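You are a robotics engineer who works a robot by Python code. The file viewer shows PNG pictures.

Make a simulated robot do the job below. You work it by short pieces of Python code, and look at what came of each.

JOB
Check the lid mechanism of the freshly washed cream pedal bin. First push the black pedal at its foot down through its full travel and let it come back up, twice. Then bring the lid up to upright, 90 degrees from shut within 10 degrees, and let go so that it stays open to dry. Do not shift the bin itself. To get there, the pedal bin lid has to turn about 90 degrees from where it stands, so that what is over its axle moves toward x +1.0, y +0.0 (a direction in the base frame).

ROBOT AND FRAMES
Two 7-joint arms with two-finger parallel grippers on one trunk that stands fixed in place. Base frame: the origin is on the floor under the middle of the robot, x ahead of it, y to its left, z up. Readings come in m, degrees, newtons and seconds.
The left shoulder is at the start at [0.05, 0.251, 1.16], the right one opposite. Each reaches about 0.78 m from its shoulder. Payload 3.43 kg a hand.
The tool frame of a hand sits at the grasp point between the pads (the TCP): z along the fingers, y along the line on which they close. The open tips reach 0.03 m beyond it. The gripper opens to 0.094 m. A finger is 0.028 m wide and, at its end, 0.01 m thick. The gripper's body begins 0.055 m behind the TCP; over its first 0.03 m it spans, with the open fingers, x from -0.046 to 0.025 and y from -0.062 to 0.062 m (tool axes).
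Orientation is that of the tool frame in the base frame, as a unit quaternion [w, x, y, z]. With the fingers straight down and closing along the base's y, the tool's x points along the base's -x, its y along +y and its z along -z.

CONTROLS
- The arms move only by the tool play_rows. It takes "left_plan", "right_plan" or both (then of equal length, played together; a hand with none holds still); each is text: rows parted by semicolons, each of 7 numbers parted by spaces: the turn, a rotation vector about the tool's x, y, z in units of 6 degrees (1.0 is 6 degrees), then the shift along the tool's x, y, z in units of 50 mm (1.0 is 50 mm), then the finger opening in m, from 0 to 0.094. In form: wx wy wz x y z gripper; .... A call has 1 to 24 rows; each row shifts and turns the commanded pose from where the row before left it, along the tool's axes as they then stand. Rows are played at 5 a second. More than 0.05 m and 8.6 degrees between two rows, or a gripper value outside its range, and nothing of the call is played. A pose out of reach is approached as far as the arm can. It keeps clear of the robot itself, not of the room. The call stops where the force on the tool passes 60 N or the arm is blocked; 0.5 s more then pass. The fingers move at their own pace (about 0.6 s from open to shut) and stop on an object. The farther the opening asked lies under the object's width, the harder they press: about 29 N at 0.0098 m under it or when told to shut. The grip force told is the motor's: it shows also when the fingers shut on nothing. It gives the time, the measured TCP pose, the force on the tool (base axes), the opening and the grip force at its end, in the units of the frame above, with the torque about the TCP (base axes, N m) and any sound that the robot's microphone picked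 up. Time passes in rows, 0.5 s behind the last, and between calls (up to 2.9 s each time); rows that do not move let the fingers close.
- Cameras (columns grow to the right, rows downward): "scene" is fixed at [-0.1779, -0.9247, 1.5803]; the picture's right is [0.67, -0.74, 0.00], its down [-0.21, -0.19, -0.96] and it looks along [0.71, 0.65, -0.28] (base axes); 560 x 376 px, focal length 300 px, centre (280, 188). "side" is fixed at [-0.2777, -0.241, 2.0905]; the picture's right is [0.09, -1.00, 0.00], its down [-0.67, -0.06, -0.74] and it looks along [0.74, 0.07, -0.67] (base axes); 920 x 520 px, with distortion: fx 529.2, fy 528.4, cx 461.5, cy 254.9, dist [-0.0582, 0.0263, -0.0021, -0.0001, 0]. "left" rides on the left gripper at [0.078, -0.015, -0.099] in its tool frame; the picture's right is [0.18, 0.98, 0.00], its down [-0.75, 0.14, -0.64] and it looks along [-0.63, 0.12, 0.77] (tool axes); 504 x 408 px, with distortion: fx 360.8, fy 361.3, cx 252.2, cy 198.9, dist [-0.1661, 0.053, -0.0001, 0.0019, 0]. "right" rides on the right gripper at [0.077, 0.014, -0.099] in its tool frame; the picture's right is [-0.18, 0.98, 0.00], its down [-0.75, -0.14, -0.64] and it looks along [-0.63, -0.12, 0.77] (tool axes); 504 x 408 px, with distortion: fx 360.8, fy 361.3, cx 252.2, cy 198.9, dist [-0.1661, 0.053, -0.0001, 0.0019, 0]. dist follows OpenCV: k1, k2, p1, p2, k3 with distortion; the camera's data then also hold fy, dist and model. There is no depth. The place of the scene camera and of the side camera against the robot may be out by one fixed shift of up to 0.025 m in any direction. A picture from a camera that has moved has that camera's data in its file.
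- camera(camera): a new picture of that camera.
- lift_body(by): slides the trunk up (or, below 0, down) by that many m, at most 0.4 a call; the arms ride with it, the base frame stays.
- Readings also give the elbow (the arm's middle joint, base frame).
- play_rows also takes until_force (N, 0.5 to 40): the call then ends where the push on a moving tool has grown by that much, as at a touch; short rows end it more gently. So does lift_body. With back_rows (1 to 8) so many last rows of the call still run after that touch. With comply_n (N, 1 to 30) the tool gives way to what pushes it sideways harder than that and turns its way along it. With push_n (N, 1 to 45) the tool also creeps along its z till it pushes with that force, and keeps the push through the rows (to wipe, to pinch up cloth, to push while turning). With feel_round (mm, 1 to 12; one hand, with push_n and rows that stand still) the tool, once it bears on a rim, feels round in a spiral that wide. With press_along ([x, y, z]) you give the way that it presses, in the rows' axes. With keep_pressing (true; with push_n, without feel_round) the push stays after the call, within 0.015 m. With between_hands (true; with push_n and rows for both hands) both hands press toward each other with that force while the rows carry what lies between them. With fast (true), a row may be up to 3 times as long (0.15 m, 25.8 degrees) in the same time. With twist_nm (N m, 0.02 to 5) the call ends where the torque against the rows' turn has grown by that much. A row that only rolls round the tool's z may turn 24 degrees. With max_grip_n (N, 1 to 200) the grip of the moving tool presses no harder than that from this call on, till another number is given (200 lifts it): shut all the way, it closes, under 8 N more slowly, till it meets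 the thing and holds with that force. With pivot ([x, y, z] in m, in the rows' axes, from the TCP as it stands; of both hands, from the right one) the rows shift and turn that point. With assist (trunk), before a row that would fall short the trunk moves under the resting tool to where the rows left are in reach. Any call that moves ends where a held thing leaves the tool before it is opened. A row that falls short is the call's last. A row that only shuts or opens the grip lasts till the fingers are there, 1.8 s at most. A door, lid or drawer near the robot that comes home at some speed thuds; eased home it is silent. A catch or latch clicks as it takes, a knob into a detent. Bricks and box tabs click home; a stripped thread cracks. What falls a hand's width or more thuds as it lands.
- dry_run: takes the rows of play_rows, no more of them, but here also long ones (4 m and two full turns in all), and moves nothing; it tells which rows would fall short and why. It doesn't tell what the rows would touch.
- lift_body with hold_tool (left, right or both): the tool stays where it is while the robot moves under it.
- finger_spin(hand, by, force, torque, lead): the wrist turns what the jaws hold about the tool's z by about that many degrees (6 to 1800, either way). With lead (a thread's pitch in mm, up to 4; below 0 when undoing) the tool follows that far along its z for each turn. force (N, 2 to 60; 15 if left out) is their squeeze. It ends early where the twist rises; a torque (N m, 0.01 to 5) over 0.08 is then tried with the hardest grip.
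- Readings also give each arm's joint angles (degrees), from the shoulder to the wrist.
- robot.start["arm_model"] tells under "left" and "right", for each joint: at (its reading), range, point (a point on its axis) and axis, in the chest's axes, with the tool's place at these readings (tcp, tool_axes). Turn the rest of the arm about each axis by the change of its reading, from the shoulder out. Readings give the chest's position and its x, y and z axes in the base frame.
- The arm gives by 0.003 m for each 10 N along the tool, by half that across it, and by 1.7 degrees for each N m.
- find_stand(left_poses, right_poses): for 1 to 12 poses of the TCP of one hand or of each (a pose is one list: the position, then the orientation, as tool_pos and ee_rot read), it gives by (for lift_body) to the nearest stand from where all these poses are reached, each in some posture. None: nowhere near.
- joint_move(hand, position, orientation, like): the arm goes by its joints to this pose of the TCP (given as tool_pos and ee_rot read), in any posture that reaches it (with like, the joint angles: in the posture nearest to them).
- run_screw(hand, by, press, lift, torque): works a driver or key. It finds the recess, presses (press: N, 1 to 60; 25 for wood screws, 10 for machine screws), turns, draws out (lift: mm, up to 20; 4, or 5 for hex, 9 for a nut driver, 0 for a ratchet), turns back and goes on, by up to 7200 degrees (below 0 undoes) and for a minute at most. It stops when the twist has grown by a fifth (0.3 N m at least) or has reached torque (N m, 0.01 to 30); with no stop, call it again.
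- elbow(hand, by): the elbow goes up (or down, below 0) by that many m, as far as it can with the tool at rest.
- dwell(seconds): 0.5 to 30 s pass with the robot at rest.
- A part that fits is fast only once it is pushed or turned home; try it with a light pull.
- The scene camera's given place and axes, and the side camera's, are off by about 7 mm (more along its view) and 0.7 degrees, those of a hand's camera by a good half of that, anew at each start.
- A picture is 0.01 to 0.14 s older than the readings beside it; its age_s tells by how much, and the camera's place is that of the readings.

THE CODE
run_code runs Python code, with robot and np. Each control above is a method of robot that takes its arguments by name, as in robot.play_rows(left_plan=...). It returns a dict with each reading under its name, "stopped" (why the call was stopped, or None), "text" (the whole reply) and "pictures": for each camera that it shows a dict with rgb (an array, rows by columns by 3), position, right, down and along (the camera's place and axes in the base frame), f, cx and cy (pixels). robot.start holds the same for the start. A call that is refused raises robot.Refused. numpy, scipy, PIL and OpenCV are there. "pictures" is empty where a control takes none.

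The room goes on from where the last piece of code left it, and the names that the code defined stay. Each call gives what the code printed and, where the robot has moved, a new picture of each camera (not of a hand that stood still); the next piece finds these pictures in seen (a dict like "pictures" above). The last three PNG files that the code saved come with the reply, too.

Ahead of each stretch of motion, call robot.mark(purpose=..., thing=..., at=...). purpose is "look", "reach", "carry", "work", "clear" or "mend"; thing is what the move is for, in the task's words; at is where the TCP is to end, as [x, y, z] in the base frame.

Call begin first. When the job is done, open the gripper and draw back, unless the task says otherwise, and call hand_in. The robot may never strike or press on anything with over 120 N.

Request:
begin()

```text
The code runs in /workdir/runs/start0.
time: 0.0
left_tool_pos: [0.376, 0.2508, 1.294]
left_ee_rot: [0.002, -0.001, 1.0, 0.0]
left_ft_force: [0.1, 0.4, -0.5]
left_torque: [0.01, 0.04, 0.02]
left_grip_width: 0.0938
left_grasp_force: 0.0
left_joint angles: [-25.8, 142.4, 60.0, 84.7, 136.5, -108.8, 41.6]
left_elbow: [0.1641, 0.4184, 1.3764]
right_tool_pos: [0.3656, -0.1708, 1.387]
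right_ee_rot: [0.0, -0.001, 1.0, 0.0]
right_ft_force: [-0.5, 0.7, 0.3]
right_torque: [0.01, 0.0, -0.04]
right_grip_width: 0.0939
right_grasp_force: 0.1
right_joint angles: [163.4, 12.0, -135.4, 59.1, -22.2, 115.2, -147.7]
right_elbow: [0.1456, -0.2989, 1.4369]
trunk travel left (down, up): [-0.375, 0.057]
chest position: [0.0, -0.0002, 1.1604]
chest axes: [[1.0, 0.0, 0.0], [0.0, 1.0, 0.0], [0.0, 0.0, 1.0]]
at 0 s; pictures: scene, right, left, side
```

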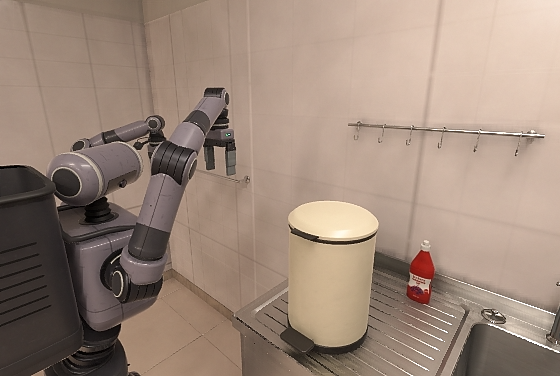

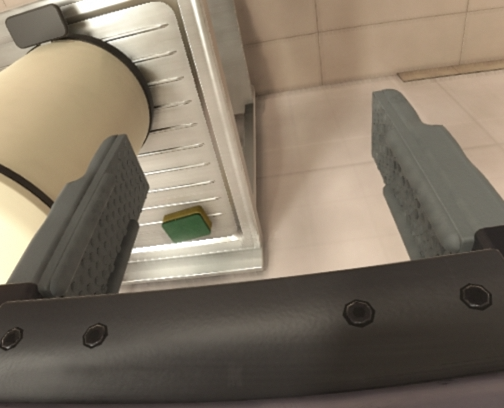

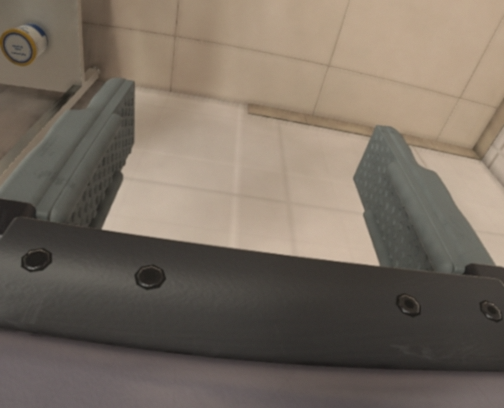

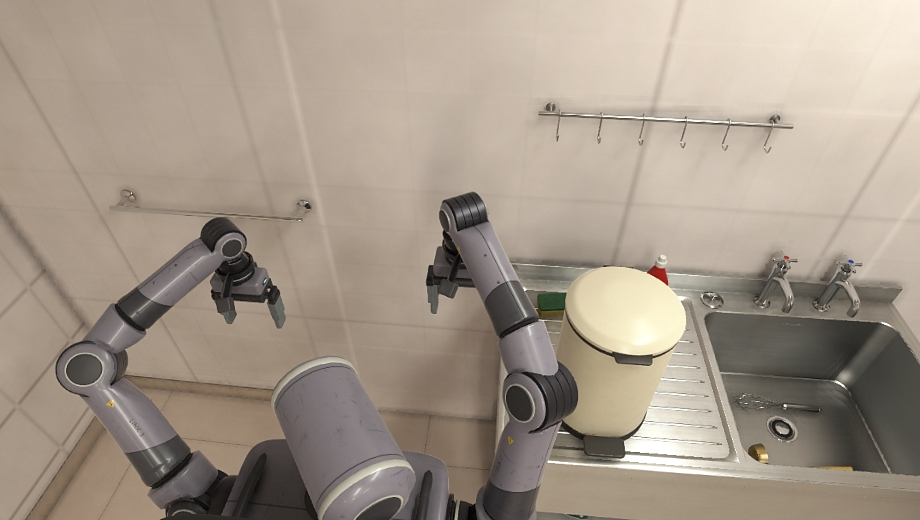

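```python
from PIL import Image
import cv2
S=robot.start
print(S.keys())
P=S['pictures']
for k,p in P.items():
    print(k,{a:(b if a!='rgb' else b.shape) for a,b in p.items()})
print(S['arm_model'])
def crop(p,box,s,name):
    im=Image.fromarray(p['rgb']).crop(box); im=im.resize((im.width*s,im.height*s),Image.BICUBIC); im.save(name)
crop(P['scene'],(250,185,410,376),6,'a.png')
crop(P['side'],(530,245,720,480),5,'b.png')
crop(P['right'],(0,0,260,290),4,'c.png')
```

```text
dict_keys(['stopped', 'text', 'time', 'left_tool_pos', 'left_ee_rot', 'left_ft_force', 'left_torque', 'left_grip_width', 'left_grasp_force', 'left_joint angles', 'left_elbow', 'right_tool_pos', 'right_ee_rot', 'right_ft_force', 'right_torque', 'right_grip_width', 'right_grasp_force', 'right_joint angles', 'right_elbow', 'trunk travel left (down, up)', 'chest position', 'chest axes', 'pictures', 'arm_model'])
scene {'position': array([-0.1779, -0.9247,  1.5803]), 'right': array([ 0.6741, -0.7387,  0.    ]), 'down': array([-0.2064, -0.1883, -0.9602]), 'along': array([ 0.7093,  0.6472, -0.2794]), 'f': 300.1, 'cx': 280.0, 'cy': 188.0, 'age_s': 0.027, 'rgb': (376, 560, 3)}
right {'position': array([ 0.2878, -0.1562,  1.4863]), 'right': array([ 1.843e-01,  9.829e-01, -1.000e-04]), 'down': array([ 0.7528, -0.1411,  0.643 ]), 'along': array([ 0.6319, -0.1185, -0.7659]), 'f': 360.8, 'cx': 252.2, 'cy': 198.9, 'fy': 361.3, 'dist': array([-1.661e-01,  5.300e-02, -1.000e-04,  1.900e-03,  0.000e+00]), 'model': 'radial', 'age_s': 0.021, 'rgb': (408, 504, 3)}
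left {'position': array([0.296 , 0.237 , 1.3925]), 'right': array([-1.851e-01,  9.828e-01,  4.000e-04]), 'down': array([0.7527, 0.1414, 0.643 ]), 'along': array([ 0.6318,  0.1193, -0.7659]), 'f': 360.8, 'cx': 252.2, 'cy': 198.9, 'fy': 361.3, 'dist': array([-1.661e-01,  5.300e-02, -1.000e-04,  1.900e-03,  0.000e+00]), 'model': 'radial', 'age_s': 0.016, 'rgb': (408, 504, 3)}
side {'position': array([-0.2777, -0.241 ,  2.0905]), 'right': array([ 0.0933, -0.9956,  0.    ]), 'down': array([-0.6653, -0.0623, -0.744 ]), 'along': array([ 0.7408,  0.0694, -0.6682]), 'f': 529.2, 'cx': 461.5, 'cy': 254.9, 'fy': 528.4, 'dist': array([-0.0582,  0.0263, -0.0021, -0.0001,  0.    ]), 'model': 'radial', 'age_s': 0.05, 'rgb': (520, 920, 3)}
{'left': {'at': [-25.75, 142.44, 59.99, 84.72, 136.51, -108.76, 41.61], 'range': [[-66.0, 170.0], [-23.0, 147.0], [-147.0, 147.0], [2.0, 144.0], [-164.0, 164.0], [-115.0, 115.0], [-172.0, 172.0]], 'point': [[0.05, 0.1867, 0.0], [0.05, 0.2511, 0.0], [0.0807, 0.3056, 0.0637], [0.1661, 0.4188, 0.2176], [0.237, 0.3744, 0.2611], [0.3758, 0.2516, 0.3243], [0.3759, 0.2515, 0.2693]], 'axis': [[0.0, -1.0, 0.0], [0.9007, 0.0, -0.4345], [-0.3444, -0.6096, -0.7139], [0.6474, 0.3965, -0.6509], [-0.7087, 0.6274, -0.3227], [-0.6627, -0.7489, -0.0007], [-0.0013, 0.0002, 1.0]], 'slides': [False, False, False, False, False, False, False], 'tcp': [0.376, 0.2515, 0.1343], 'tool_axes': [[-1.0, -0.0019, -0.0013], [-0.0019, 1.0, -0.0002], [0.0013, -0.0002, -1.0]]}, 'right': {'at': [163.35, 11.95, -135.42, 59.09, -22.24, 115.16, -147.73], 'range': [[-66.0, 170.0], [-23.0, 147.0], [-147.0, 147.0], [2.0, 144.0], [-164.0, 164.0], [-115.0, 115.0], [-172.0, 172.0]], 'point': [[0.05, -0.1867, 0.0], [0.05, -0.2511, 0.0], [0.075, -0.2696, 0.0837], [0.1479, -0.2991, 0.2776], [0.2158,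 -0.2652, 0.3337], [0.3656, -0.1706, 0.4171], [0.3657, -0.1706, 0.3621]], 'axis': [[0.0, -1.0, 0.0], [0.9581, 0.0, -0.2865], [0.2803, -0.2071, 0.9373], [-0.6303, 0.6968, 0.3425], [0.7652, 0.4828, 0.426], [-0.5336, 0.8457, 0.0001], [0.0007, 0.0006, -1.0]], 'slides': [False, False, False, False, False, False, False], 'tcp': [0.3658, -0.1705, 0.2271], 'tool_axes': [[-1.0, 0.0003, -0.0007], [0.0003, 1.0, 0.0006], [0.0007, 0.0006, -1.0]]}}
at 0 s; pictures: a.png, b.png, c.png
```

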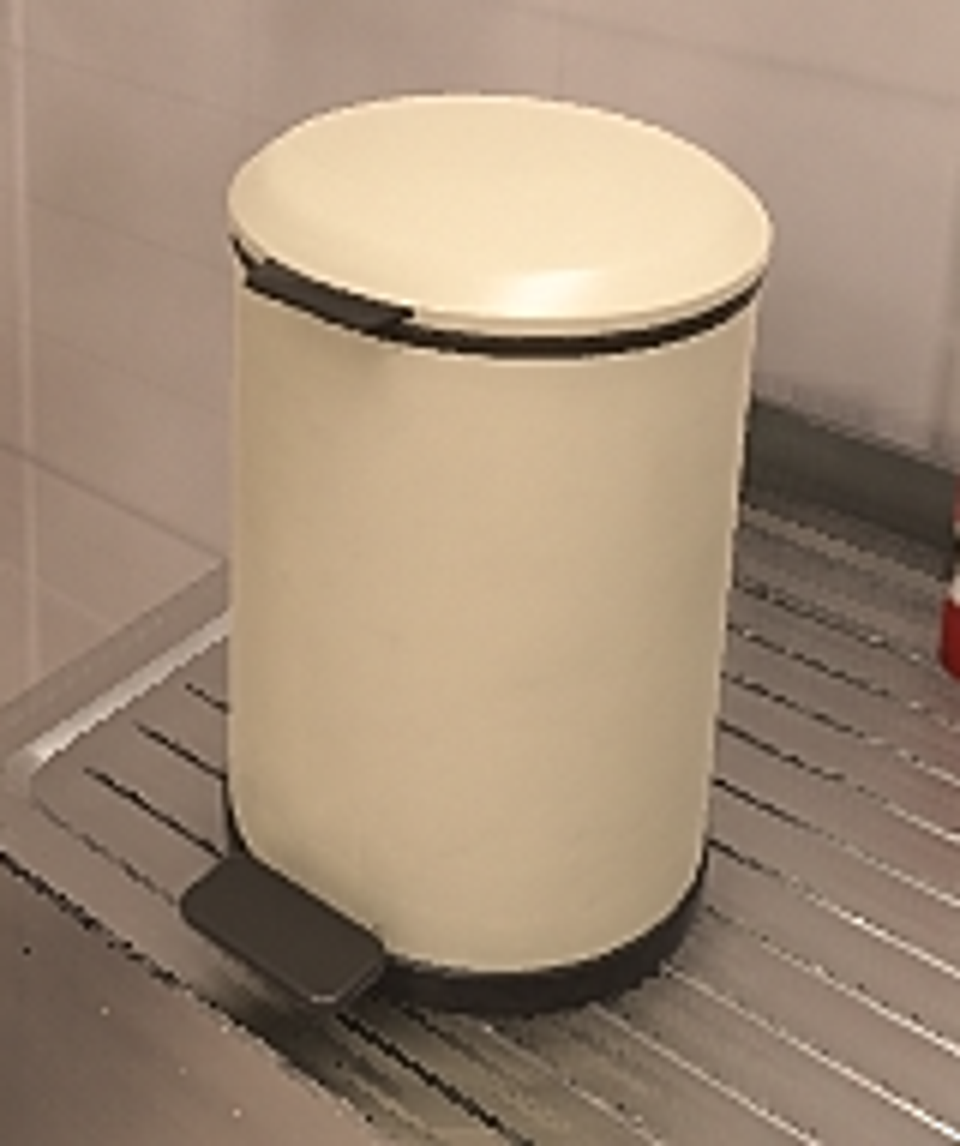

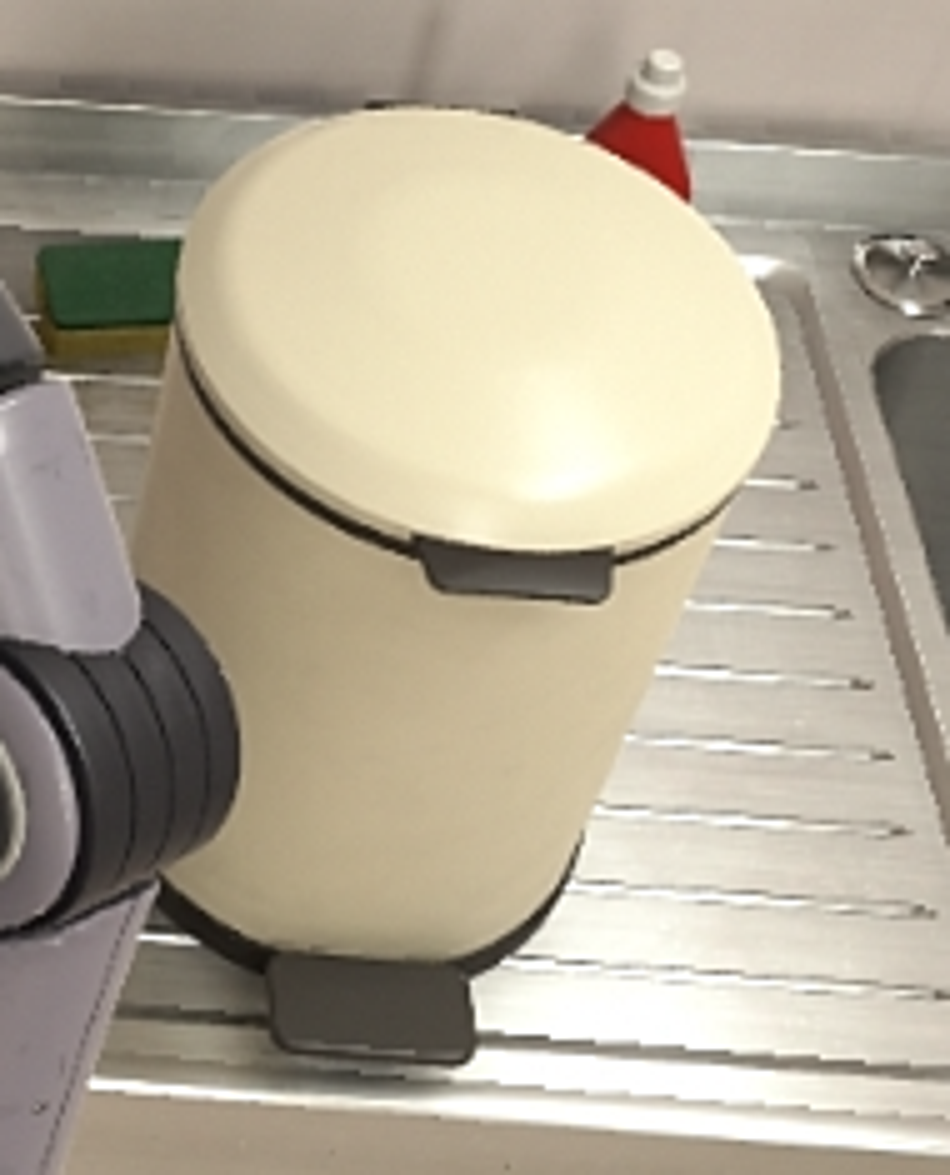

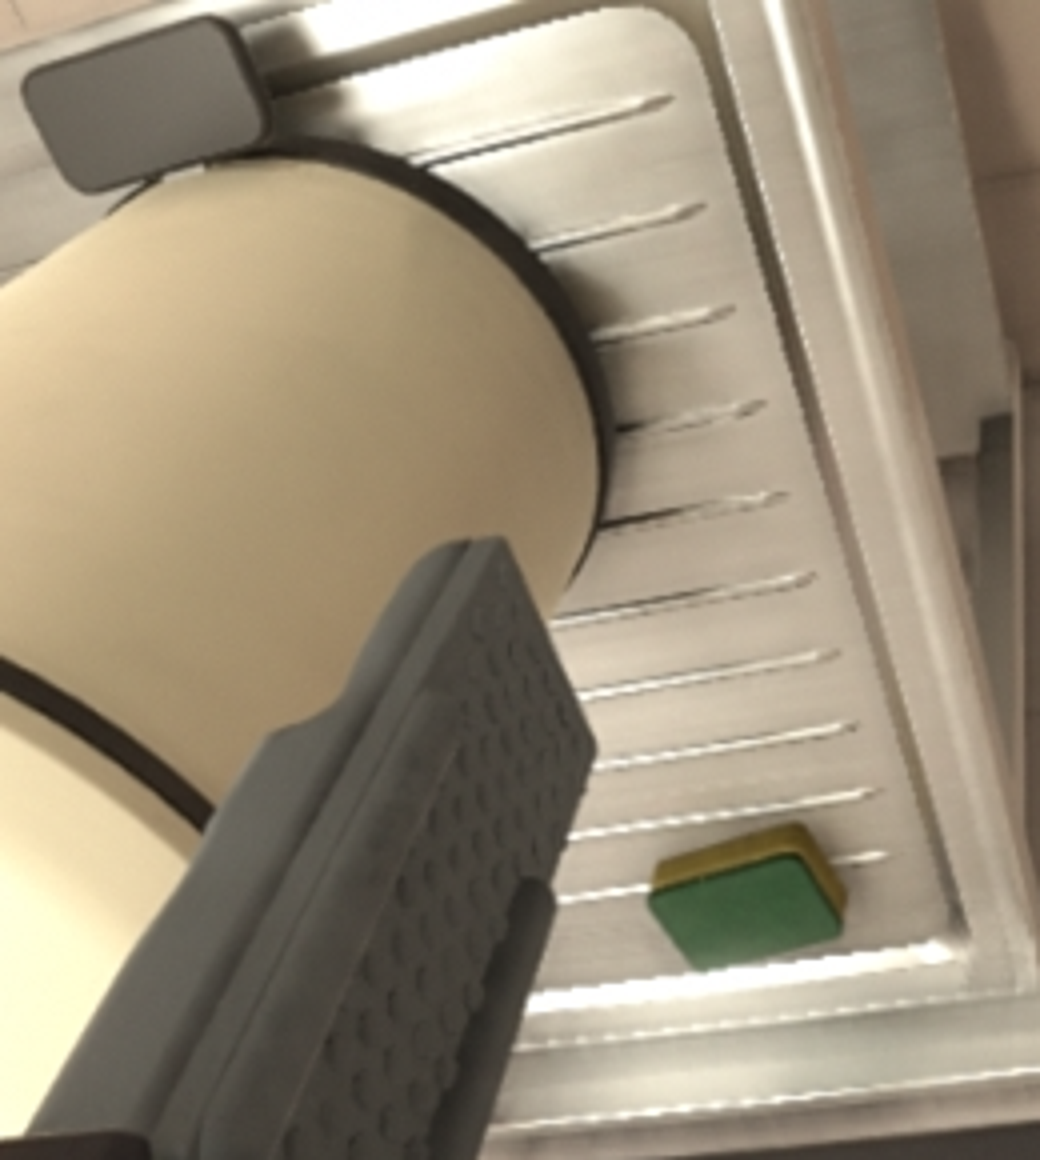

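```python
def ray(p,uv):
    K=np.array([[p['f'],0,p['cx']],[0,p.get('fy',p['f']),p['cy']],[0,0,1.]])
    d=p.get('dist',np.zeros(5))
    n=cv2.undistortPointsIter(np.array([[uv]],float),K,np.array(d,float),None,None,(cv2.TERM_CRITERIA_COUNT|cv2.TERM_CRITERIA_EPS,100,1e-9))[0,0]
    v=n[0]*p['right']+n[1]*p['down']+p['along']
    return np.array(p['position']),v/np.linalg.norm(v)
def proj(p,X):
    X=np.atleast_2d(X)-p['position']
    c=np.stack([X@p['right'],X@p['down'],X@p['along']],1)
    K=np.array([[p['f'],0,p['cx']],[0,p.get('fy',p['f']),p['cy']],[0,0,1.]])
    return cv2.projectPoints(c,np.zeros(3),np.zeros(3),K,np.array(p.get('dist',np.zeros(5)),float))[0][:,0]
def tri(obs):
    A=np.zeros((3,3));b=np.zeros(3);R=[ray(p,uv) for p,uv in obs]
    for o,v in R:
        M=np.eye(3)-np.outer(v,v);A+=M;b+=M@o
    X=np.linalg.solve(A,b)
    return X.round(4),[round(float(np.linalg.norm(np.cross(X-o,v))),4) for o,v in R]
def onz(p,uv,z):
    o,v=ray(p,uv);return (o+v*(z-o[2])/v[2]).round(4)
sc=lambda u,v:(P['scene'],(250+u/6-.5,185+v/6-.5))
sd=lambda u,v:(P['side'],(530+u/5-.5,245+v/5-.5))
rt=lambda u,v:(P['right'],(u/4-.5,v/4-.5))
print('pedal c',tri([sc(283,928),sd(372,1005),rt(146,103)]),tri([sc(283,928),sd(372,1005)]),tri([sc(283,928),rt(146,103)]),tri([sd(372,1005),rt(146,103)]))
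print('FL',tri([sc(172,905),sd(273,1050),rt(225,8)]))
print('FR',tri([sc(325,1008),sd(477,1063),rt(15,75)]))
print('BR',tri([sc(395,945),sd(470,965),rt(72,203)]))
print('BL',tri([sc(237,847),sd(265,950),rt(275,132)]))
print('tab BL',tri([sc(268,260),sd(412,537)]))
print('tab FL',tri([sc(243,275),sd(430,592)]))
print('tab FR',tri([sc(372,330),sd(607,603)]))
print('tab BR',tri([sc(415,312),sd(615,548)]))
print('sponge',tri([sd(42,245),rt(845,930)]), tri([sd(50,325),rt(795,850)]))
print('bottle',tri([(P['scene'],(426,241)),sd(662,58)]))
```

```text
pedal c (array([ 0.3482, -0.5041,  0.9519]), [0.0025, 0.0103, 0.0123]) (array([ 0.347 , -0.5097,  0.9614]), [0.0029, 0.0029]) (array([ 0.3472, -0.4994,  0.9478]), [0.0069, 0.0069]) (array([ 0.3482, -0.5052,  0.9481]), [0.0112, 0.0112])
FL (array([ 0.3243, -0.4572,  0.9516]), [0.0027, 0.0091, 0.011])
FR (array([ 0.3241, -0.5483,  0.9533]), [0.0026, 0.0099, 0.0111])
BR (array([ 0.3723, -0.551 ,  0.9547]), [0.0024, 0.0099, 0.0107])
BL (array([ 0.3706, -0.4568,  0.955 ]), [0.0024, 0.0097, 0.0118])
tab BL (array([ 0.3766, -0.4713,  1.2674]), [0.0031, 0.0031])
tab FL (array([ 0.3522, -0.476 ,  1.2684]), [0.0011, 0.0011])
tab FR (array([ 0.3534, -0.5432,  1.2657]), [0.0023, 0.0023])
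tab BR (array([ 0.3764, -0.5488,  1.2683]), [0.0038, 0.0038])
sponge (array([ 0.8976, -0.3733,  0.8696]), [0.0119, 0.0119]) (array([ 0.7905, -0.3709,  0.9127]), [0.0115, 0.0115])
bottle (array([ 0.8115, -0.6764,  1.1418]), [0.0056, 0.0056])
at 0 s; pictures: none, as the robot has not moved
```

```python
from scipy.spatial.transform import Rotation as Rot
from PIL import ImageDraw
def Rq(q): return Rot.from_quat([q[1],q[2],q[3],q[0]]).as_matrix()
def qR(R):
    q=Rot.from_matrix(R).as_quat(); return [q[3],q[0],q[1],q[2]]
def tips(r,h):
    R=Rq(r[h+'_ee_rot']);t=np.array(r[h+'_tool_pos']);w=r[h+'_grip_width']/2
    return [t+R@np.array([x,s*(w+y),0.03]) for s in(-1,1) for x in(-.014,.014) for y in (0,.01)]
def over(p,pts,box,s,name=None):
    im=Image.fromarray(p['rgb']).crop(box); im=im.resize((im.width*s,im.height*s),Image.BICUBIC)
    d=ImageDraw.Draw(im)
    if len(pts):
      for u,v in proj(p,np.array(pts)):
        x=(u+.5-box[0])*s;y=(v+.5-box[1])*s
        d.ellipse([x-2,y-2,x+2,y+2],fill='red')
    if name: im.save(name)
    return im
T=tips(S,'left')+tips(S,'right')
over(P['scene'],T,(130,100,260,200),8,'a.png')
over(P['side'],T,(200,250,300,340),10,'b.png')
over(P['side'],T,(410,240,510,330),10,'c.png')
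```

```text
at 0 s; pictures: a.png, b.png, c.png
```

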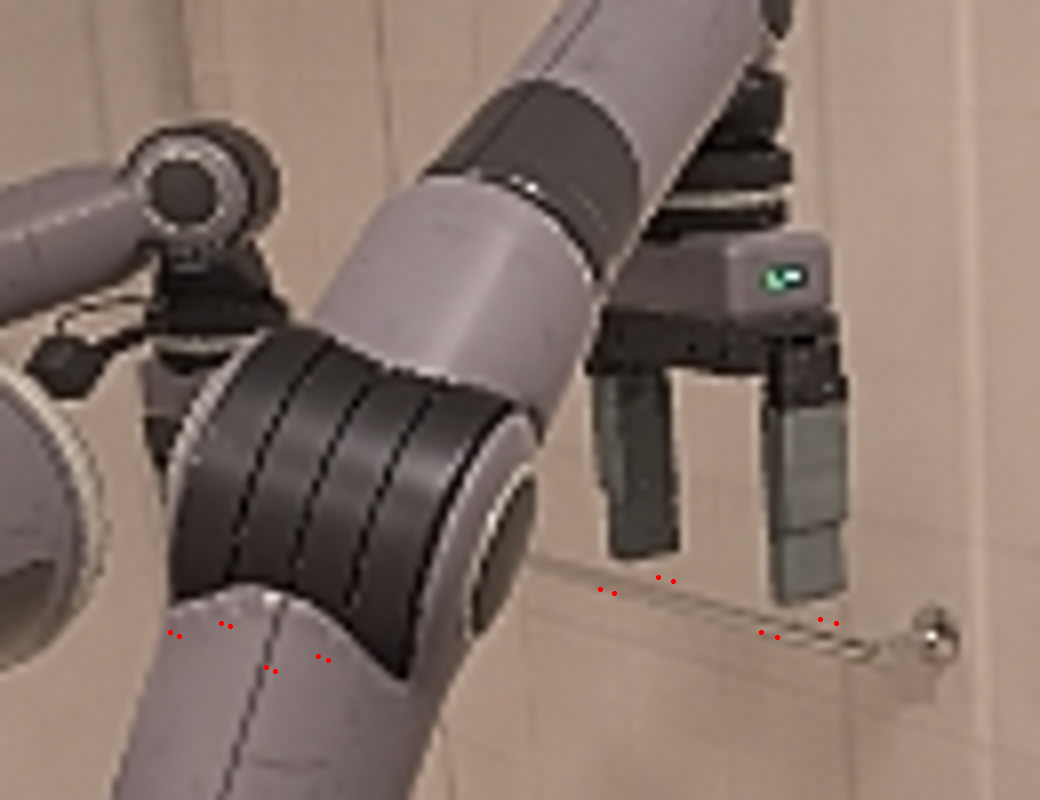

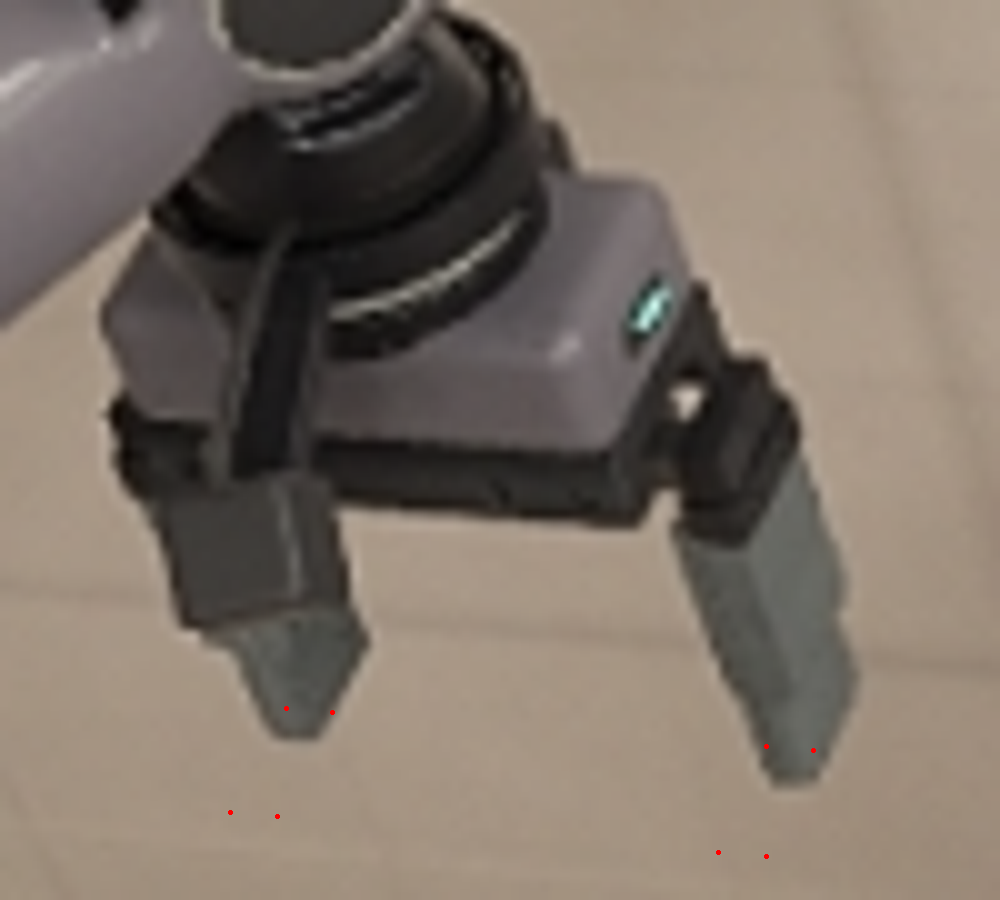

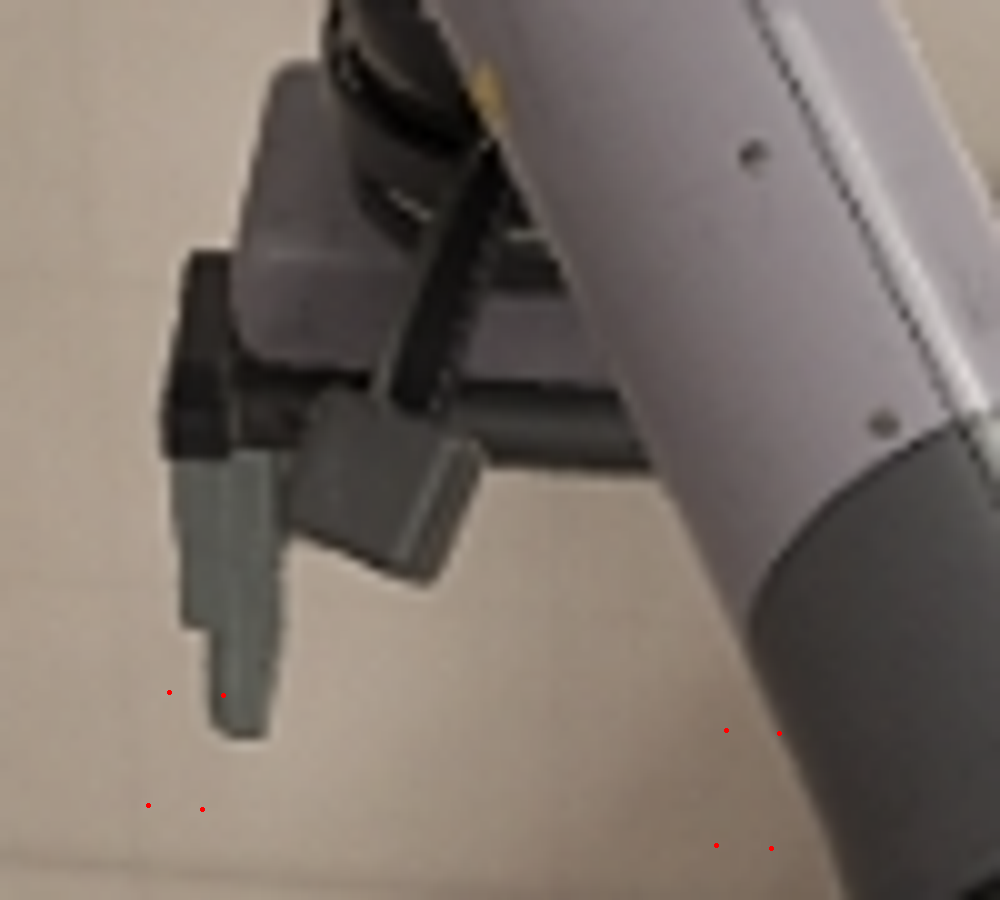

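```python
from scipy.optimize import least_squares
def adj(p,dt,dr):
    q=dict(p);R=Rot.from_rotvec(dr).as_matrix()
    q['position']=p['position']+dt
    for k in('right','down','along'):q[k]=R@p[k]
    return q
def tp(r,h,v): return np.array(r[h+'_tool_pos'])+Rq(r[h+'_ee_rot'])@np.array(v)
known=[('side',tp(S,'left',[.014,.052,.03]),(200+29.7-.5,250+74.2-.5)),
('side',tp(S,'left',[.014,-.052,.03]),(200+79.3-.5,250+78.7-.5)),
('side',tp(S,'right',[.014,.052,.03]),(410+23.9-.5,240+74.1-.5)),
('scene',tp(S,'right',[0,.047,.03]),(130+655/8-.5,100+556/8-.5)),
('scene',tp(S,'right',[0,-.057,.03]),(130+818/8-.5,100+600/8-.5)),
]
common=[
dict(scene=sc(283,928)[1],side=sd(372,1005)[1],right=rt(146,103)[1]),
dict(scene=sc(172,905)[1],side=sd(273,1050)[1],right=rt(225,8)[1]),
dict(scene=sc(325,1008)[1],side=sd(477,1063)[1],right=rt(15,75)[1]),
dict(scene=sc(395,945)[1],side=sd(470,965)[1],right=rt(72,203)[1]),
dict(scene=sc(237,847)[1],side=sd(265,950)[1],right=rt(275,132)[1]),
dict(scene=sc(268,260)[1],side=sd(412,537)[1]),
dict(scene=sc(243,275)[1],side=sd(430,592)[1]),
dict(scene=sc(372,330)[1],side=sd(607,603)[1]),
dict(scene=sc(415,312)[1],side=sd(615,548)[1]),
dict(side=sd(42,245)[1],right=rt(845,930)[1]),
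dict(side=sd(50,325)[1],right=rt(795,850)[1]),
]
def cams(x):
    return dict(scene=adj(P['scene'],x[0:3]+x[3:6],x[6:9]),side=adj(P['side'],x[0:3]+x[9:12],x[12:15]),right=adj(P['right'],x[15:18],x[18:21]))
def res(x):
    C=cams(x);r=[x[0:3]/.013,x[3:6]/.005,x[6:9]/.007,x[9:12]/.005,x[12:15]/.007,x[15:18]/.003,x[18:21]/.004]
    for c,X,uv in known: r.append((proj(C[c],X)[0]-uv)/.5)
    for i,o in enumerate(common):
        for c,uv in o.items(): r.append((proj(C[c],x[21+3*i:24+3*i])[0]-uv)/.8)
    return np.concatenate(r)
x0=np.concatenate([np.zeros(21)]+[tri([(P[c],uv) for c,uv in o.items()])[0] for o in common])
sol=least_squares(res,x0,x_scale=.01);xs=sol.x
print(sol.cost,xs[:21].round(4).reshape(-1,3));print(xs[21:].reshape(-1,3).round(4))
C=cams(xs)
over(P['right'],tips(S,'right'),(0,0,504,408),2,'a.png')
```

```text
5.494879115921763 [[ 0.0002  0.0065 -0.0102]
 [-0.001  -0.0012 -0.0002]
 [-0.0016  0.0022  0.0008]
 [ 0.0011  0.0021 -0.0013]
 [-0.      0.0063  0.005 ]
 [ 0.0018 -0.0001  0.0013]
 [-0.0004 -0.0029  0.0002]]
[[ 0.3461 -0.4998  0.9424]
 [ 0.3227 -0.4532  0.9411]
 [ 0.3226 -0.5443  0.9441]
 [ 0.371  -0.5469  0.9456]
 [ 0.3686 -0.4526  0.9451]
 [ 0.3777 -0.4612  1.2508]
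 [ 0.3528 -0.4659  1.2517]
 [ 0.3546 -0.5335  1.249 ]
 [ 0.378  -0.5391  1.2517]
 [ 0.8362 -0.3526  0.9237]
 [ 0.7518 -0.3543  0.9476]]
at 0 s; pictures: a.png
```

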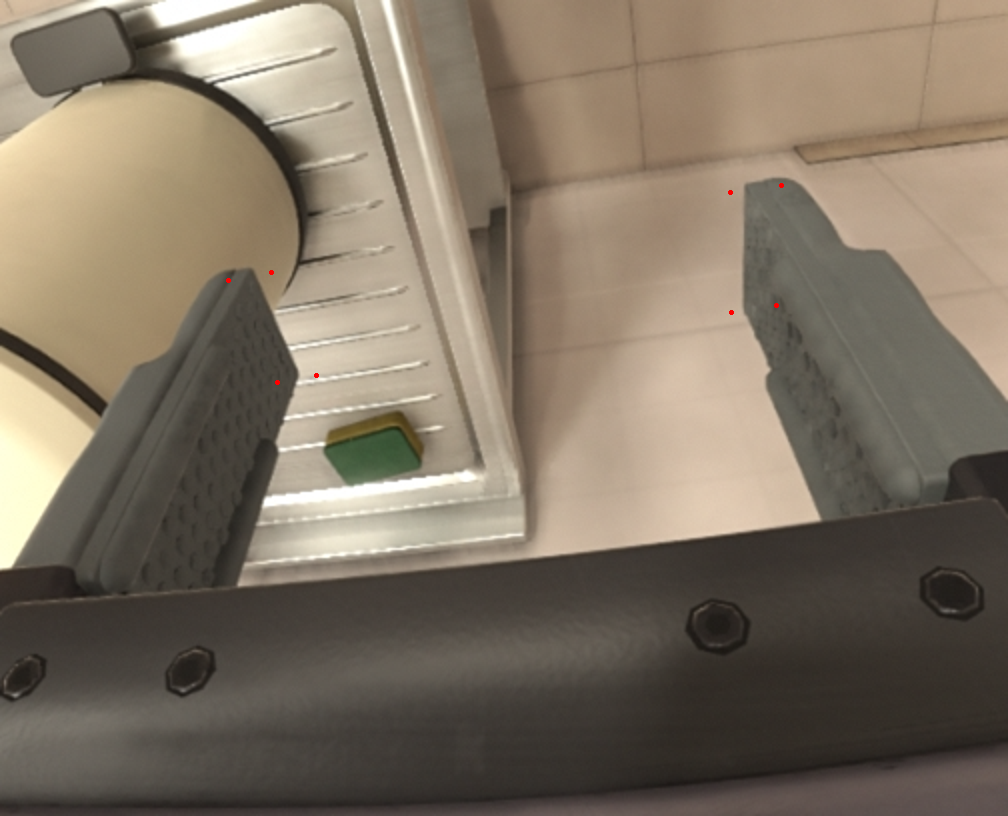

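```python
def fitc(pts):
    pts=np.array(pts)[:,:2]
    s=least_squares(lambda x:np.linalg.norm(pts-x[:2],axis=1)-x[2],[.49,-.5,.12]);return s.x.round(4),np.abs(s.fun).max().round(4)
for z in(1.245,1.255,1.265):
    print(z,'side',fitc([onz(C['side'],sd(*a)[1],z) for a in [(176,300),(210,185),(300,122),(420,106),(560,132),(700,215),(780,370),(745,475),(660,535),(330,505),(230,420)]]),
     'scene',fitc([onz(C['scene'],sc(*a)[1],z) for a in [(228,210),(774,240),(740,285),(650,320),(530,330),(440,322),(245,245)]]))
for z in (.91,.92,.93,.94):
    print(z,'base',fitc([onz(C['right'],rt(*a)[1],z) for a in [(215,165),(300,158),(400,185),(500,255),(570,350),(598,450),(592,530)]]),
      fitc([onz(C['scene'],sc(*a)[1],z) for a in [(230,810),(245,850),(400,958),(500,973),(600,958),(670,915),(705,860)]]),
      fitc([onz(C['side'],sd(*a)[1],z) for a in [(162,875),(210,918),(262,945),(470,958),(530,915),(570,865)]]))
print('hinge',[onz(C['side'],sd(*a)[1],1.255) for a in[(368,103),(517,110)]])
def circ(c,r,z,n=48): return [[c[0]+r*np.cos(t),c[1]+r*np.sin(t),z] for t in np.linspace(0,2*np.pi,n,endpoint=False)]
print('rail',tri([(C['scene'],(348,124.5)),(C['side'],(539,113))]))
print('corner',tri([(C['scene'],(234,316)),(C['side'],(496,457))]))
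for z in(.89,.9,.91): print(z,onz(C['side'],(700,470),z),onz(C['scene'],(300,363),z),onz(C['scene'],(234,316),z))
```

```text
1.245 side (array([ 0.5056, -0.5018,  0.1276]), np.float64(0.0023)) scene (array([ 0.5016, -0.4954,  0.125 ]), np.float64(0.0016))
1.255 side (array([ 0.4962, -0.4985,  0.126 ]), np.float64(0.0023)) scene (array([ 0.4807, -0.5084,  0.1212]), np.float64(0.0016))
1.265 side (array([ 0.4868, -0.4953,  0.1245]), np.float64(0.0023)) scene (array([ 0.4597, -0.5215,  0.1173]), np.float64(0.0015))
0.91 base (array([ 0.5027, -0.5086,  0.1246]), np.float64(0.0006)) (array([ 0.514 , -0.4871,  0.1255]), np.float64(0.0005)) (array([ 0.5044, -0.5036,  0.1217]), np.float64(0.0014))
0.92 base (array([ 0.499 , -0.5024,  0.1223]), np.float64(0.0006)) (array([ 0.5034, -0.4937,  0.1236]), np.float64(0.0005)) (array([ 0.4977, -0.5012,  0.1206]), np.float64(0.0013))
0.93 base (array([ 0.4953, -0.4965,  0.1203]), np.float64(0.0006)) (array([ 0.493 , -0.5002,  0.1218]), np.float64(0.0004)) (array([ 0.4912, -0.4989,  0.1197]), np.float64(0.0013))
0.94 base (array([ 0.4917, -0.4903,  0.1181]), np.float64(0.0006)) (array([ 0.4825, -0.5067,  0.1199]), np.float64(0.0005)) (array([ 0.4845, -0.4966,  0.1186]), np.float64(0.0013))
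hinge [array([ 0.6219, -0.4669,  1.255 ]), array([ 0.6237, -0.5344,  1.255 ])]
rail (array([ 0.9   , -0.3013,  1.4779]), [0.0028, 0.0028])
corner (array([ 0.3237, -0.2549,  0.8935]), [0.002, 0.002])
0.89 [ 0.3326 -0.7318  0.89  ] [ 0.3316 -0.5256  0.89  ] [ 0.3287 -0.251   0.89  ]
0.9 [ 0.3275 -0.7276  0.9   ] [ 0.3241 -0.5314  0.9   ] [ 0.3212 -0.2609  0.9   ]
0.91 [ 0.3223 -0.7234  0.91  ] [ 0.3166 -0.5372  0.91  ] [ 0.3138 -0.2707  0.91  ]
at 0 s; pictures: none, as the robot has not moved
```

```python
AM=S['arm_model']['right']
def fk(q,chest=np.array([0,0,1.1604])):
    R=np.eye(3);t=np.zeros(3);pts=[]
    for i in range(7):
        a=np.array(AM['axis'][i]);p=np.array(AM['point'][i])
        pts.append(R@p+t+chest)
        Ri=Rot.from_rotvec(a/np.linalg.norm(a)*np.radians(q[i]-AM['at'][i])).as_matrix()
        t=t+R@(p-Ri@p);R=R@Ri
    return R@np.array(AM['tcp'])+t+chest,R@np.array(AM['tool_axes']).T,np.array(pts)
lo,hi=np.array(AM['range']).T
def ik(p,R,q0,w=1e-4,chest=np.array([0,0,1.1604])):
    def f(q):
        a,b,_=fk(q,chest);return np.concatenate([a-p,.2*Rot.from_matrix(b@R.T).as_rotvec(),w*np.radians(q-q0)])
    s=least_squares(f,np.clip(q0,lo+1.1,hi-1.1),bounds=(lo+1,hi-1));return s.x,np.linalg.norm(s.fun[:6])
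R0=np.diag([-1.,1,-1])
def ori(tilt,yaw=0): return Rot.from_euler('z',yaw,degrees=True).as_matrix()@Rot.from_euler('y',-tilt,degrees=True).as_matrix()@R0
print(ori(30).round(2))
def rows(p,R,poses,g):
    out=[]
    for i,(p2,R2) in enumerate(poses):
        w=np.degrees(Rot.from_matrix(R.T@R2).as_rotvec())/6;d=R.T@(np.array(p2)-p)/.05
        out.append(' '.join('%.4f'%v for v in [*w,*d,g[i] if np.ndim(g) else g]));p,R=np.array(p2),R2
    return '; '.join(out)
rng=np.random.default_rng(0)
for nm,p,R in [('pedal',np.array([.322,-.5,1.0]),ori(30)),('tab',np.array([.338,-.5,1.22]),ori(90)),('top',np.array([.60,-.5,1.50]),ori(105,-10))]:
    L=[]
    for k in range(25):
        q,e=ik(p,R,rng.uniform(lo,hi))
        if e<1e-3:L.append((q.round(0),fk(q)[2][3].round(2)))
    print(nm)
    for q,e in sorted(L,key=lambda a:a[0][0]):print('  ',q,e)
p0=np.array(S['right_tool_pos']);Rs=Rq(S['right_ee_rot'])
def bez(c,s):
    c=[np.array(a,float) for a in c]
    while len(c)>1:c=[a*(1-s)+b*s for a,b in zip(c,c[1:])]
    return c[0]
ss=lambda n:[(1-np.cos(np.pi*(i+1)/n))/2 for i in range(n)]
path=[(bez([p0,[.29,-.36,1.33],[.27,-.5,1.15],[.32,-.5,1.01]],s),ori(30*s)) for s in ss(22)]
print(robot.dry_run(right_plan=rows(p0,Rs,path,0))['text'])
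q=np.array(S['right_joint angles'])
for p,R in path:
    q,e=ik(p,R,q,1e-3);print(p.round(3),q.round(0),round(e,4),fk(q)[2][3].round(2))
```

```text
[[-0.87  0.    0.5 ]
 [ 0.    1.    0.  ]
 [-0.5   0.   -0.87]]
pedal
   [ -63.   63.   74.  125. -100.   73. -171.] [-0.05 -0.52  1.1 ]
   [ -61.   62.   72.  125. -101.   74. -171.] [-0.05 -0.52  1.1 ]
   [-43.  59.  62. 125.  75. -84.   7.] [-0.04 -0.51  1.05]
   [ -10.   44.   49.  125.   61. -108.   -3.] [ 0.03 -0.47  0.96]
   [  -5.   41.   49.  125.   58. -113.   -6.] [ 0.05 -0.46  0.94]
   [  -3.   40.   49.  125.   56. -114.   -7.] [ 0.05 -0.45  0.94]
   [  -2.  146.  -49.  125. -153.  -11.  -84.] [ 0.07 -0.43  1.4 ]
   [  -2.  146.  -49.  125. -153.  -11.  -84.] [ 0.07 -0.43  1.4 ]
   [  1. 144. -48. 125.   5.  10. 117.] [ 0.06 -0.44  1.39]
   [  59.  118.  -69.  125.  -88.   46. -169.] [-0.05 -0.52  1.23]
   [ 59. 118. -69. 125.  92. -47.  11.] [-0.05 -0.52  1.23]
   [ 89.  -6.  89. 125. 117. 105.  65.] [ 0.35 -0.24  1.16]
   [120.  -2. 108. 125. 101.  75.  55.] [ 0.31 -0.26  1.3 ]
   [ 133.    4.  116.  125.  -85.  -60. -127.] [ 0.27 -0.29  1.36]
   [ 169.   27.  130.  125. -119.  -18. -113.] [ 0.11 -0.4   1.41]
tab
   [-50.  50.  86. 132.  84. -37.   4.] [-0.08 -0.49  1.05]
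   [  2.  41.  66. 132.  73. -74.  -5.] [ 0.06 -0.46  0.95]
   [  7.  39.  65. 132.  72. -79.  -6.] [ 0.08 -0.45  0.94]
   [ 44. 146. -63. 132.  93.  28.  21.] [-0.11 -0.43  1.34]
   [  47.   21.   63.  132. -127.  114.  156.] [ 0.25 -0.38  0.98]
   [  47.   21.   63.  132. -127.  114.  156.] [ 0.25 -0.38  0.98]
   [ 75. 135. -70. 132.  48.   2.  56.] [-0.14 -0.47  1.22]
   [  76.  135.  -71.  132. -159.   -1.  -97.] [-0.14 -0.47  1.22]
   [  76.  135.  -71.  132. -163.   -1.  -93.] [-0.14 -0.47  1.22]
   [ 77. 135. -71. 132. -42.   2. 146.] [-0.14 -0.48  1.21]
   [ 77. 135. -71. 132. -21.   1. 124.] [-0.14 -0.48  1.21]
   [ 80. 134. -72. 132. -69.   3. 171.] [-0.14 -0.48  1.2 ]
   [ 80. 134. -72. 132. -69.   3. 171.] [-0.14 -0.48  1.2 ]
   [ 80. 134. -72. 132. -69.   3. 171.] [-0.14 -0.48  1.2 ]
   [113. 130. -86. 132.  87. -26.   6.] [-0.11 -0.49  1.09]
   [137.   2.  97. 132. 127. 114.  51.] [ 0.25 -0.28  1.38]
   [137.   2.  97. 132. 127. 114.  51.] [ 0.25 -0.28  1.38]
   [138. 130. -98. 132.  83. -42.   3.] [-0.07 -0.49  1.03]
   [141. 131. -99. 132.  82. -45.   3.] [-0.06 -0.49  1.02]
   [169.  10. 110. 132. 110.  84.  35.] [ 0.11 -0.32  1.44]
top
   [-36. 126.  62.  64.  56. -21.  47.] [ 0.17 -0.48  1.31]
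   [ -28.  130.   45.   64. -125.   16. -121.] [ 0.16 -0.47  1.33]
   [-24. 133.  36.  64.  52. -12.  69.] [ 0.15 -0.46  1.35]
   [-24. 133.  36.  64.  52. -13.  68.] [ 0.15 -0.46  1.35]
   [ -19.  140.   18.   64. -159.    7.  -66.] [ 0.14 -0.44  1.38]
   [-17. 146.   8.  64. 158.   7. -14.] [ 0.14 -0.42  1.39]
   [-17. 146.   8.  64. 158.   7. -14.] [ 0.14 -0.42  1.39]
   [ 93.  30.  -2.  64.  25. -53. -10.] [ 0.31 -0.4   1.19]
   [ 93.  25.   7.  64.  20. -56. -16.] [ 0.32 -0.38  1.2 ]
   [ 93.  24.   8.  64.  19. -56. -17.] [ 0.32 -0.38  1.2 ]
   [ 93.  31.  -2.  64.  25. -53.  -9.] [ 0.3  -0.4   1.19]
   [ 93.  25.   7.  64.  20. -56. -16.] [ 0.32 -0.38  1.2 ]
   [ 93.  34.  -7.  64.  28. -52.  -6.] [ 0.3  -0.41  1.19]
   [  94.   22.   12.   64. -163.   57.  160.] [ 0.32 -0.37  1.2 ]
   [ 96.  16.  21.  64.  11. -58. -27.] [ 0.33 -0.34  1.21]
   [ 97.  13.  26.  64.   8. -59. -31.] [ 0.33 -0.33  1.21]
   [101.   7.  37.  64.   1. -59. -40.] [ 0.34 -0.3   1.23]
   [107.  52. -52.  64.  45. -39.  18.] [ 0.23 -0.48  1.23]
   [109.  53. -56.  64.  46. -38.  20.] [ 0.23 -0.48  1.23]
   [115.  -4.  66.  64. 163.  57. 119.] [ 0.32 -0.25  1.29]
   [ 144.   54. -118.   64.   56.  -21.   47.] [ 0.17 -0.48  1.31]
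   [ 157.   47. -146.   64.   50.  -12.   71.] [ 0.15 -0.46  1.35]
right hand would fall short: row 11, 12, 13 (row 11: joint 1, 6 at its end (1 is at the shoulder); short by 0.02 m and 1.0 degrees; another posture of the arm reaches the last pose; with assist the robot looks for a place from which the rows are in reach)
[ 0.364 -0.174  1.386] [ 165.   11. -139.   60.  -20.  114. -150.] 0.0 [ 0.14 -0.3   1.44]
[ 0.361 -0.182  1.383] [ 166.   13. -140.   63.  -21.  113. -150.] 0.0 [ 0.13 -0.31  1.44]
[ 0.356 -0.196  1.379] [ 168.   16. -140.   67.  -22.  111. -150.] 0.0 [ 0.12 -0.32  1.44]
[ 0.349 -0.215  1.371] [ 169.   22. -136.   72.  -27.  110. -148.] 0.0 [ 0.12 -0.35  1.43]
[ 0.34  -0.238  1.361] [ 169.   29. -132.   78.  -32.  110. -145.] 0.0 [ 0.11 -0.38  1.42]
[ 0.332 -0.264  1.347] [ 169.   37. -128.   85.  -38.  111. -142.] 0.0 [ 0.11 -0.42  1.4 ]
[ 0.322 -0.292  1.33 ] [ 169.   45. -125.   91.  -43.  111. -140.] 0.0 [ 0.1  -0.45  1.38]
[ 0.314 -0.322  1.31 ] [ 169.   53. -123.   97.  -48.  112. -140.] 0.0 [ 0.1  -0.48  1.35]
[ 0.306 -0.351  1.286] [ 169.   62. -121.  103.  -54.  114. -140.] 0.0 [ 0.09 -0.51  1.31]
[ 0.3   -0.38   1.259] [ 169.   71. -121.  109.  -60.  114. -141.] 0.0044 [ 0.08 -0.53  1.27]
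[ 0.296 -0.406  1.23 ] [ 169.   80. -121.  113.  -66.  114. -144.] 0.0103 [ 0.07 -0.54  1.23]
[ 0.293 -0.43   1.199] [ 169.   88. -122.  117.  -73.  114. -148.] 0.015 [ 0.07 -0.55  1.19]
[ 0.293 -0.45   1.169] [ 132.   96.  -86.  120.  -78.  114. -154.] 0.0001 [ 0.04 -0.55  1.15]
[ 0.294 -0.466  1.139] [ 130.  102.  -89.  122.  -83.  109. -159.] 0.0 [ 0.02 -0.55  1.13]
[ 0.296 -0.479  1.111] [ 129.  107.  -92.  124.  -87.  103. -163.] 0.0 [-0.   -0.54  1.12]
[ 0.3   -0.488  1.085] [ 127.  111.  -96.  125.  -90.   98. -166.] 0.0 [-0.02 -0.54  1.1 ]
[ 0.305 -0.494  1.063] [ 126.  114.  -99.  125.  -93.   92. -169.] 0.0 [-0.03 -0.53  1.1 ]
[ 0.309 -0.497  1.044] [ 125.  116. -102.  125.  -96.   88. -170.] 0.0 [-0.04 -0.53  1.09]
[ 0.314 -0.499  1.029] [ 125.  117. -105.  125.  -98.   84. -171.] 0.0 [-0.04 -0.52  1.09]
[ 0.317 -0.5    1.019] [ 121.  117. -105.  125.  -99.   79. -171.] 0.0 [-0.05 -0.52  1.09]
[ 0.319 -0.5    1.012] [ 119.  117. -105.  125.  -99.   77. -171.] 0.0 [-0.05 -0.52  1.1 ]
[ 0.32 -0.5   1.01] [ 119.  117. -106.  125.  -99.   76. -171.] 0.0 [-0.05 -0.52  1.1 ]
at 0 s; pictures: scene, side
```

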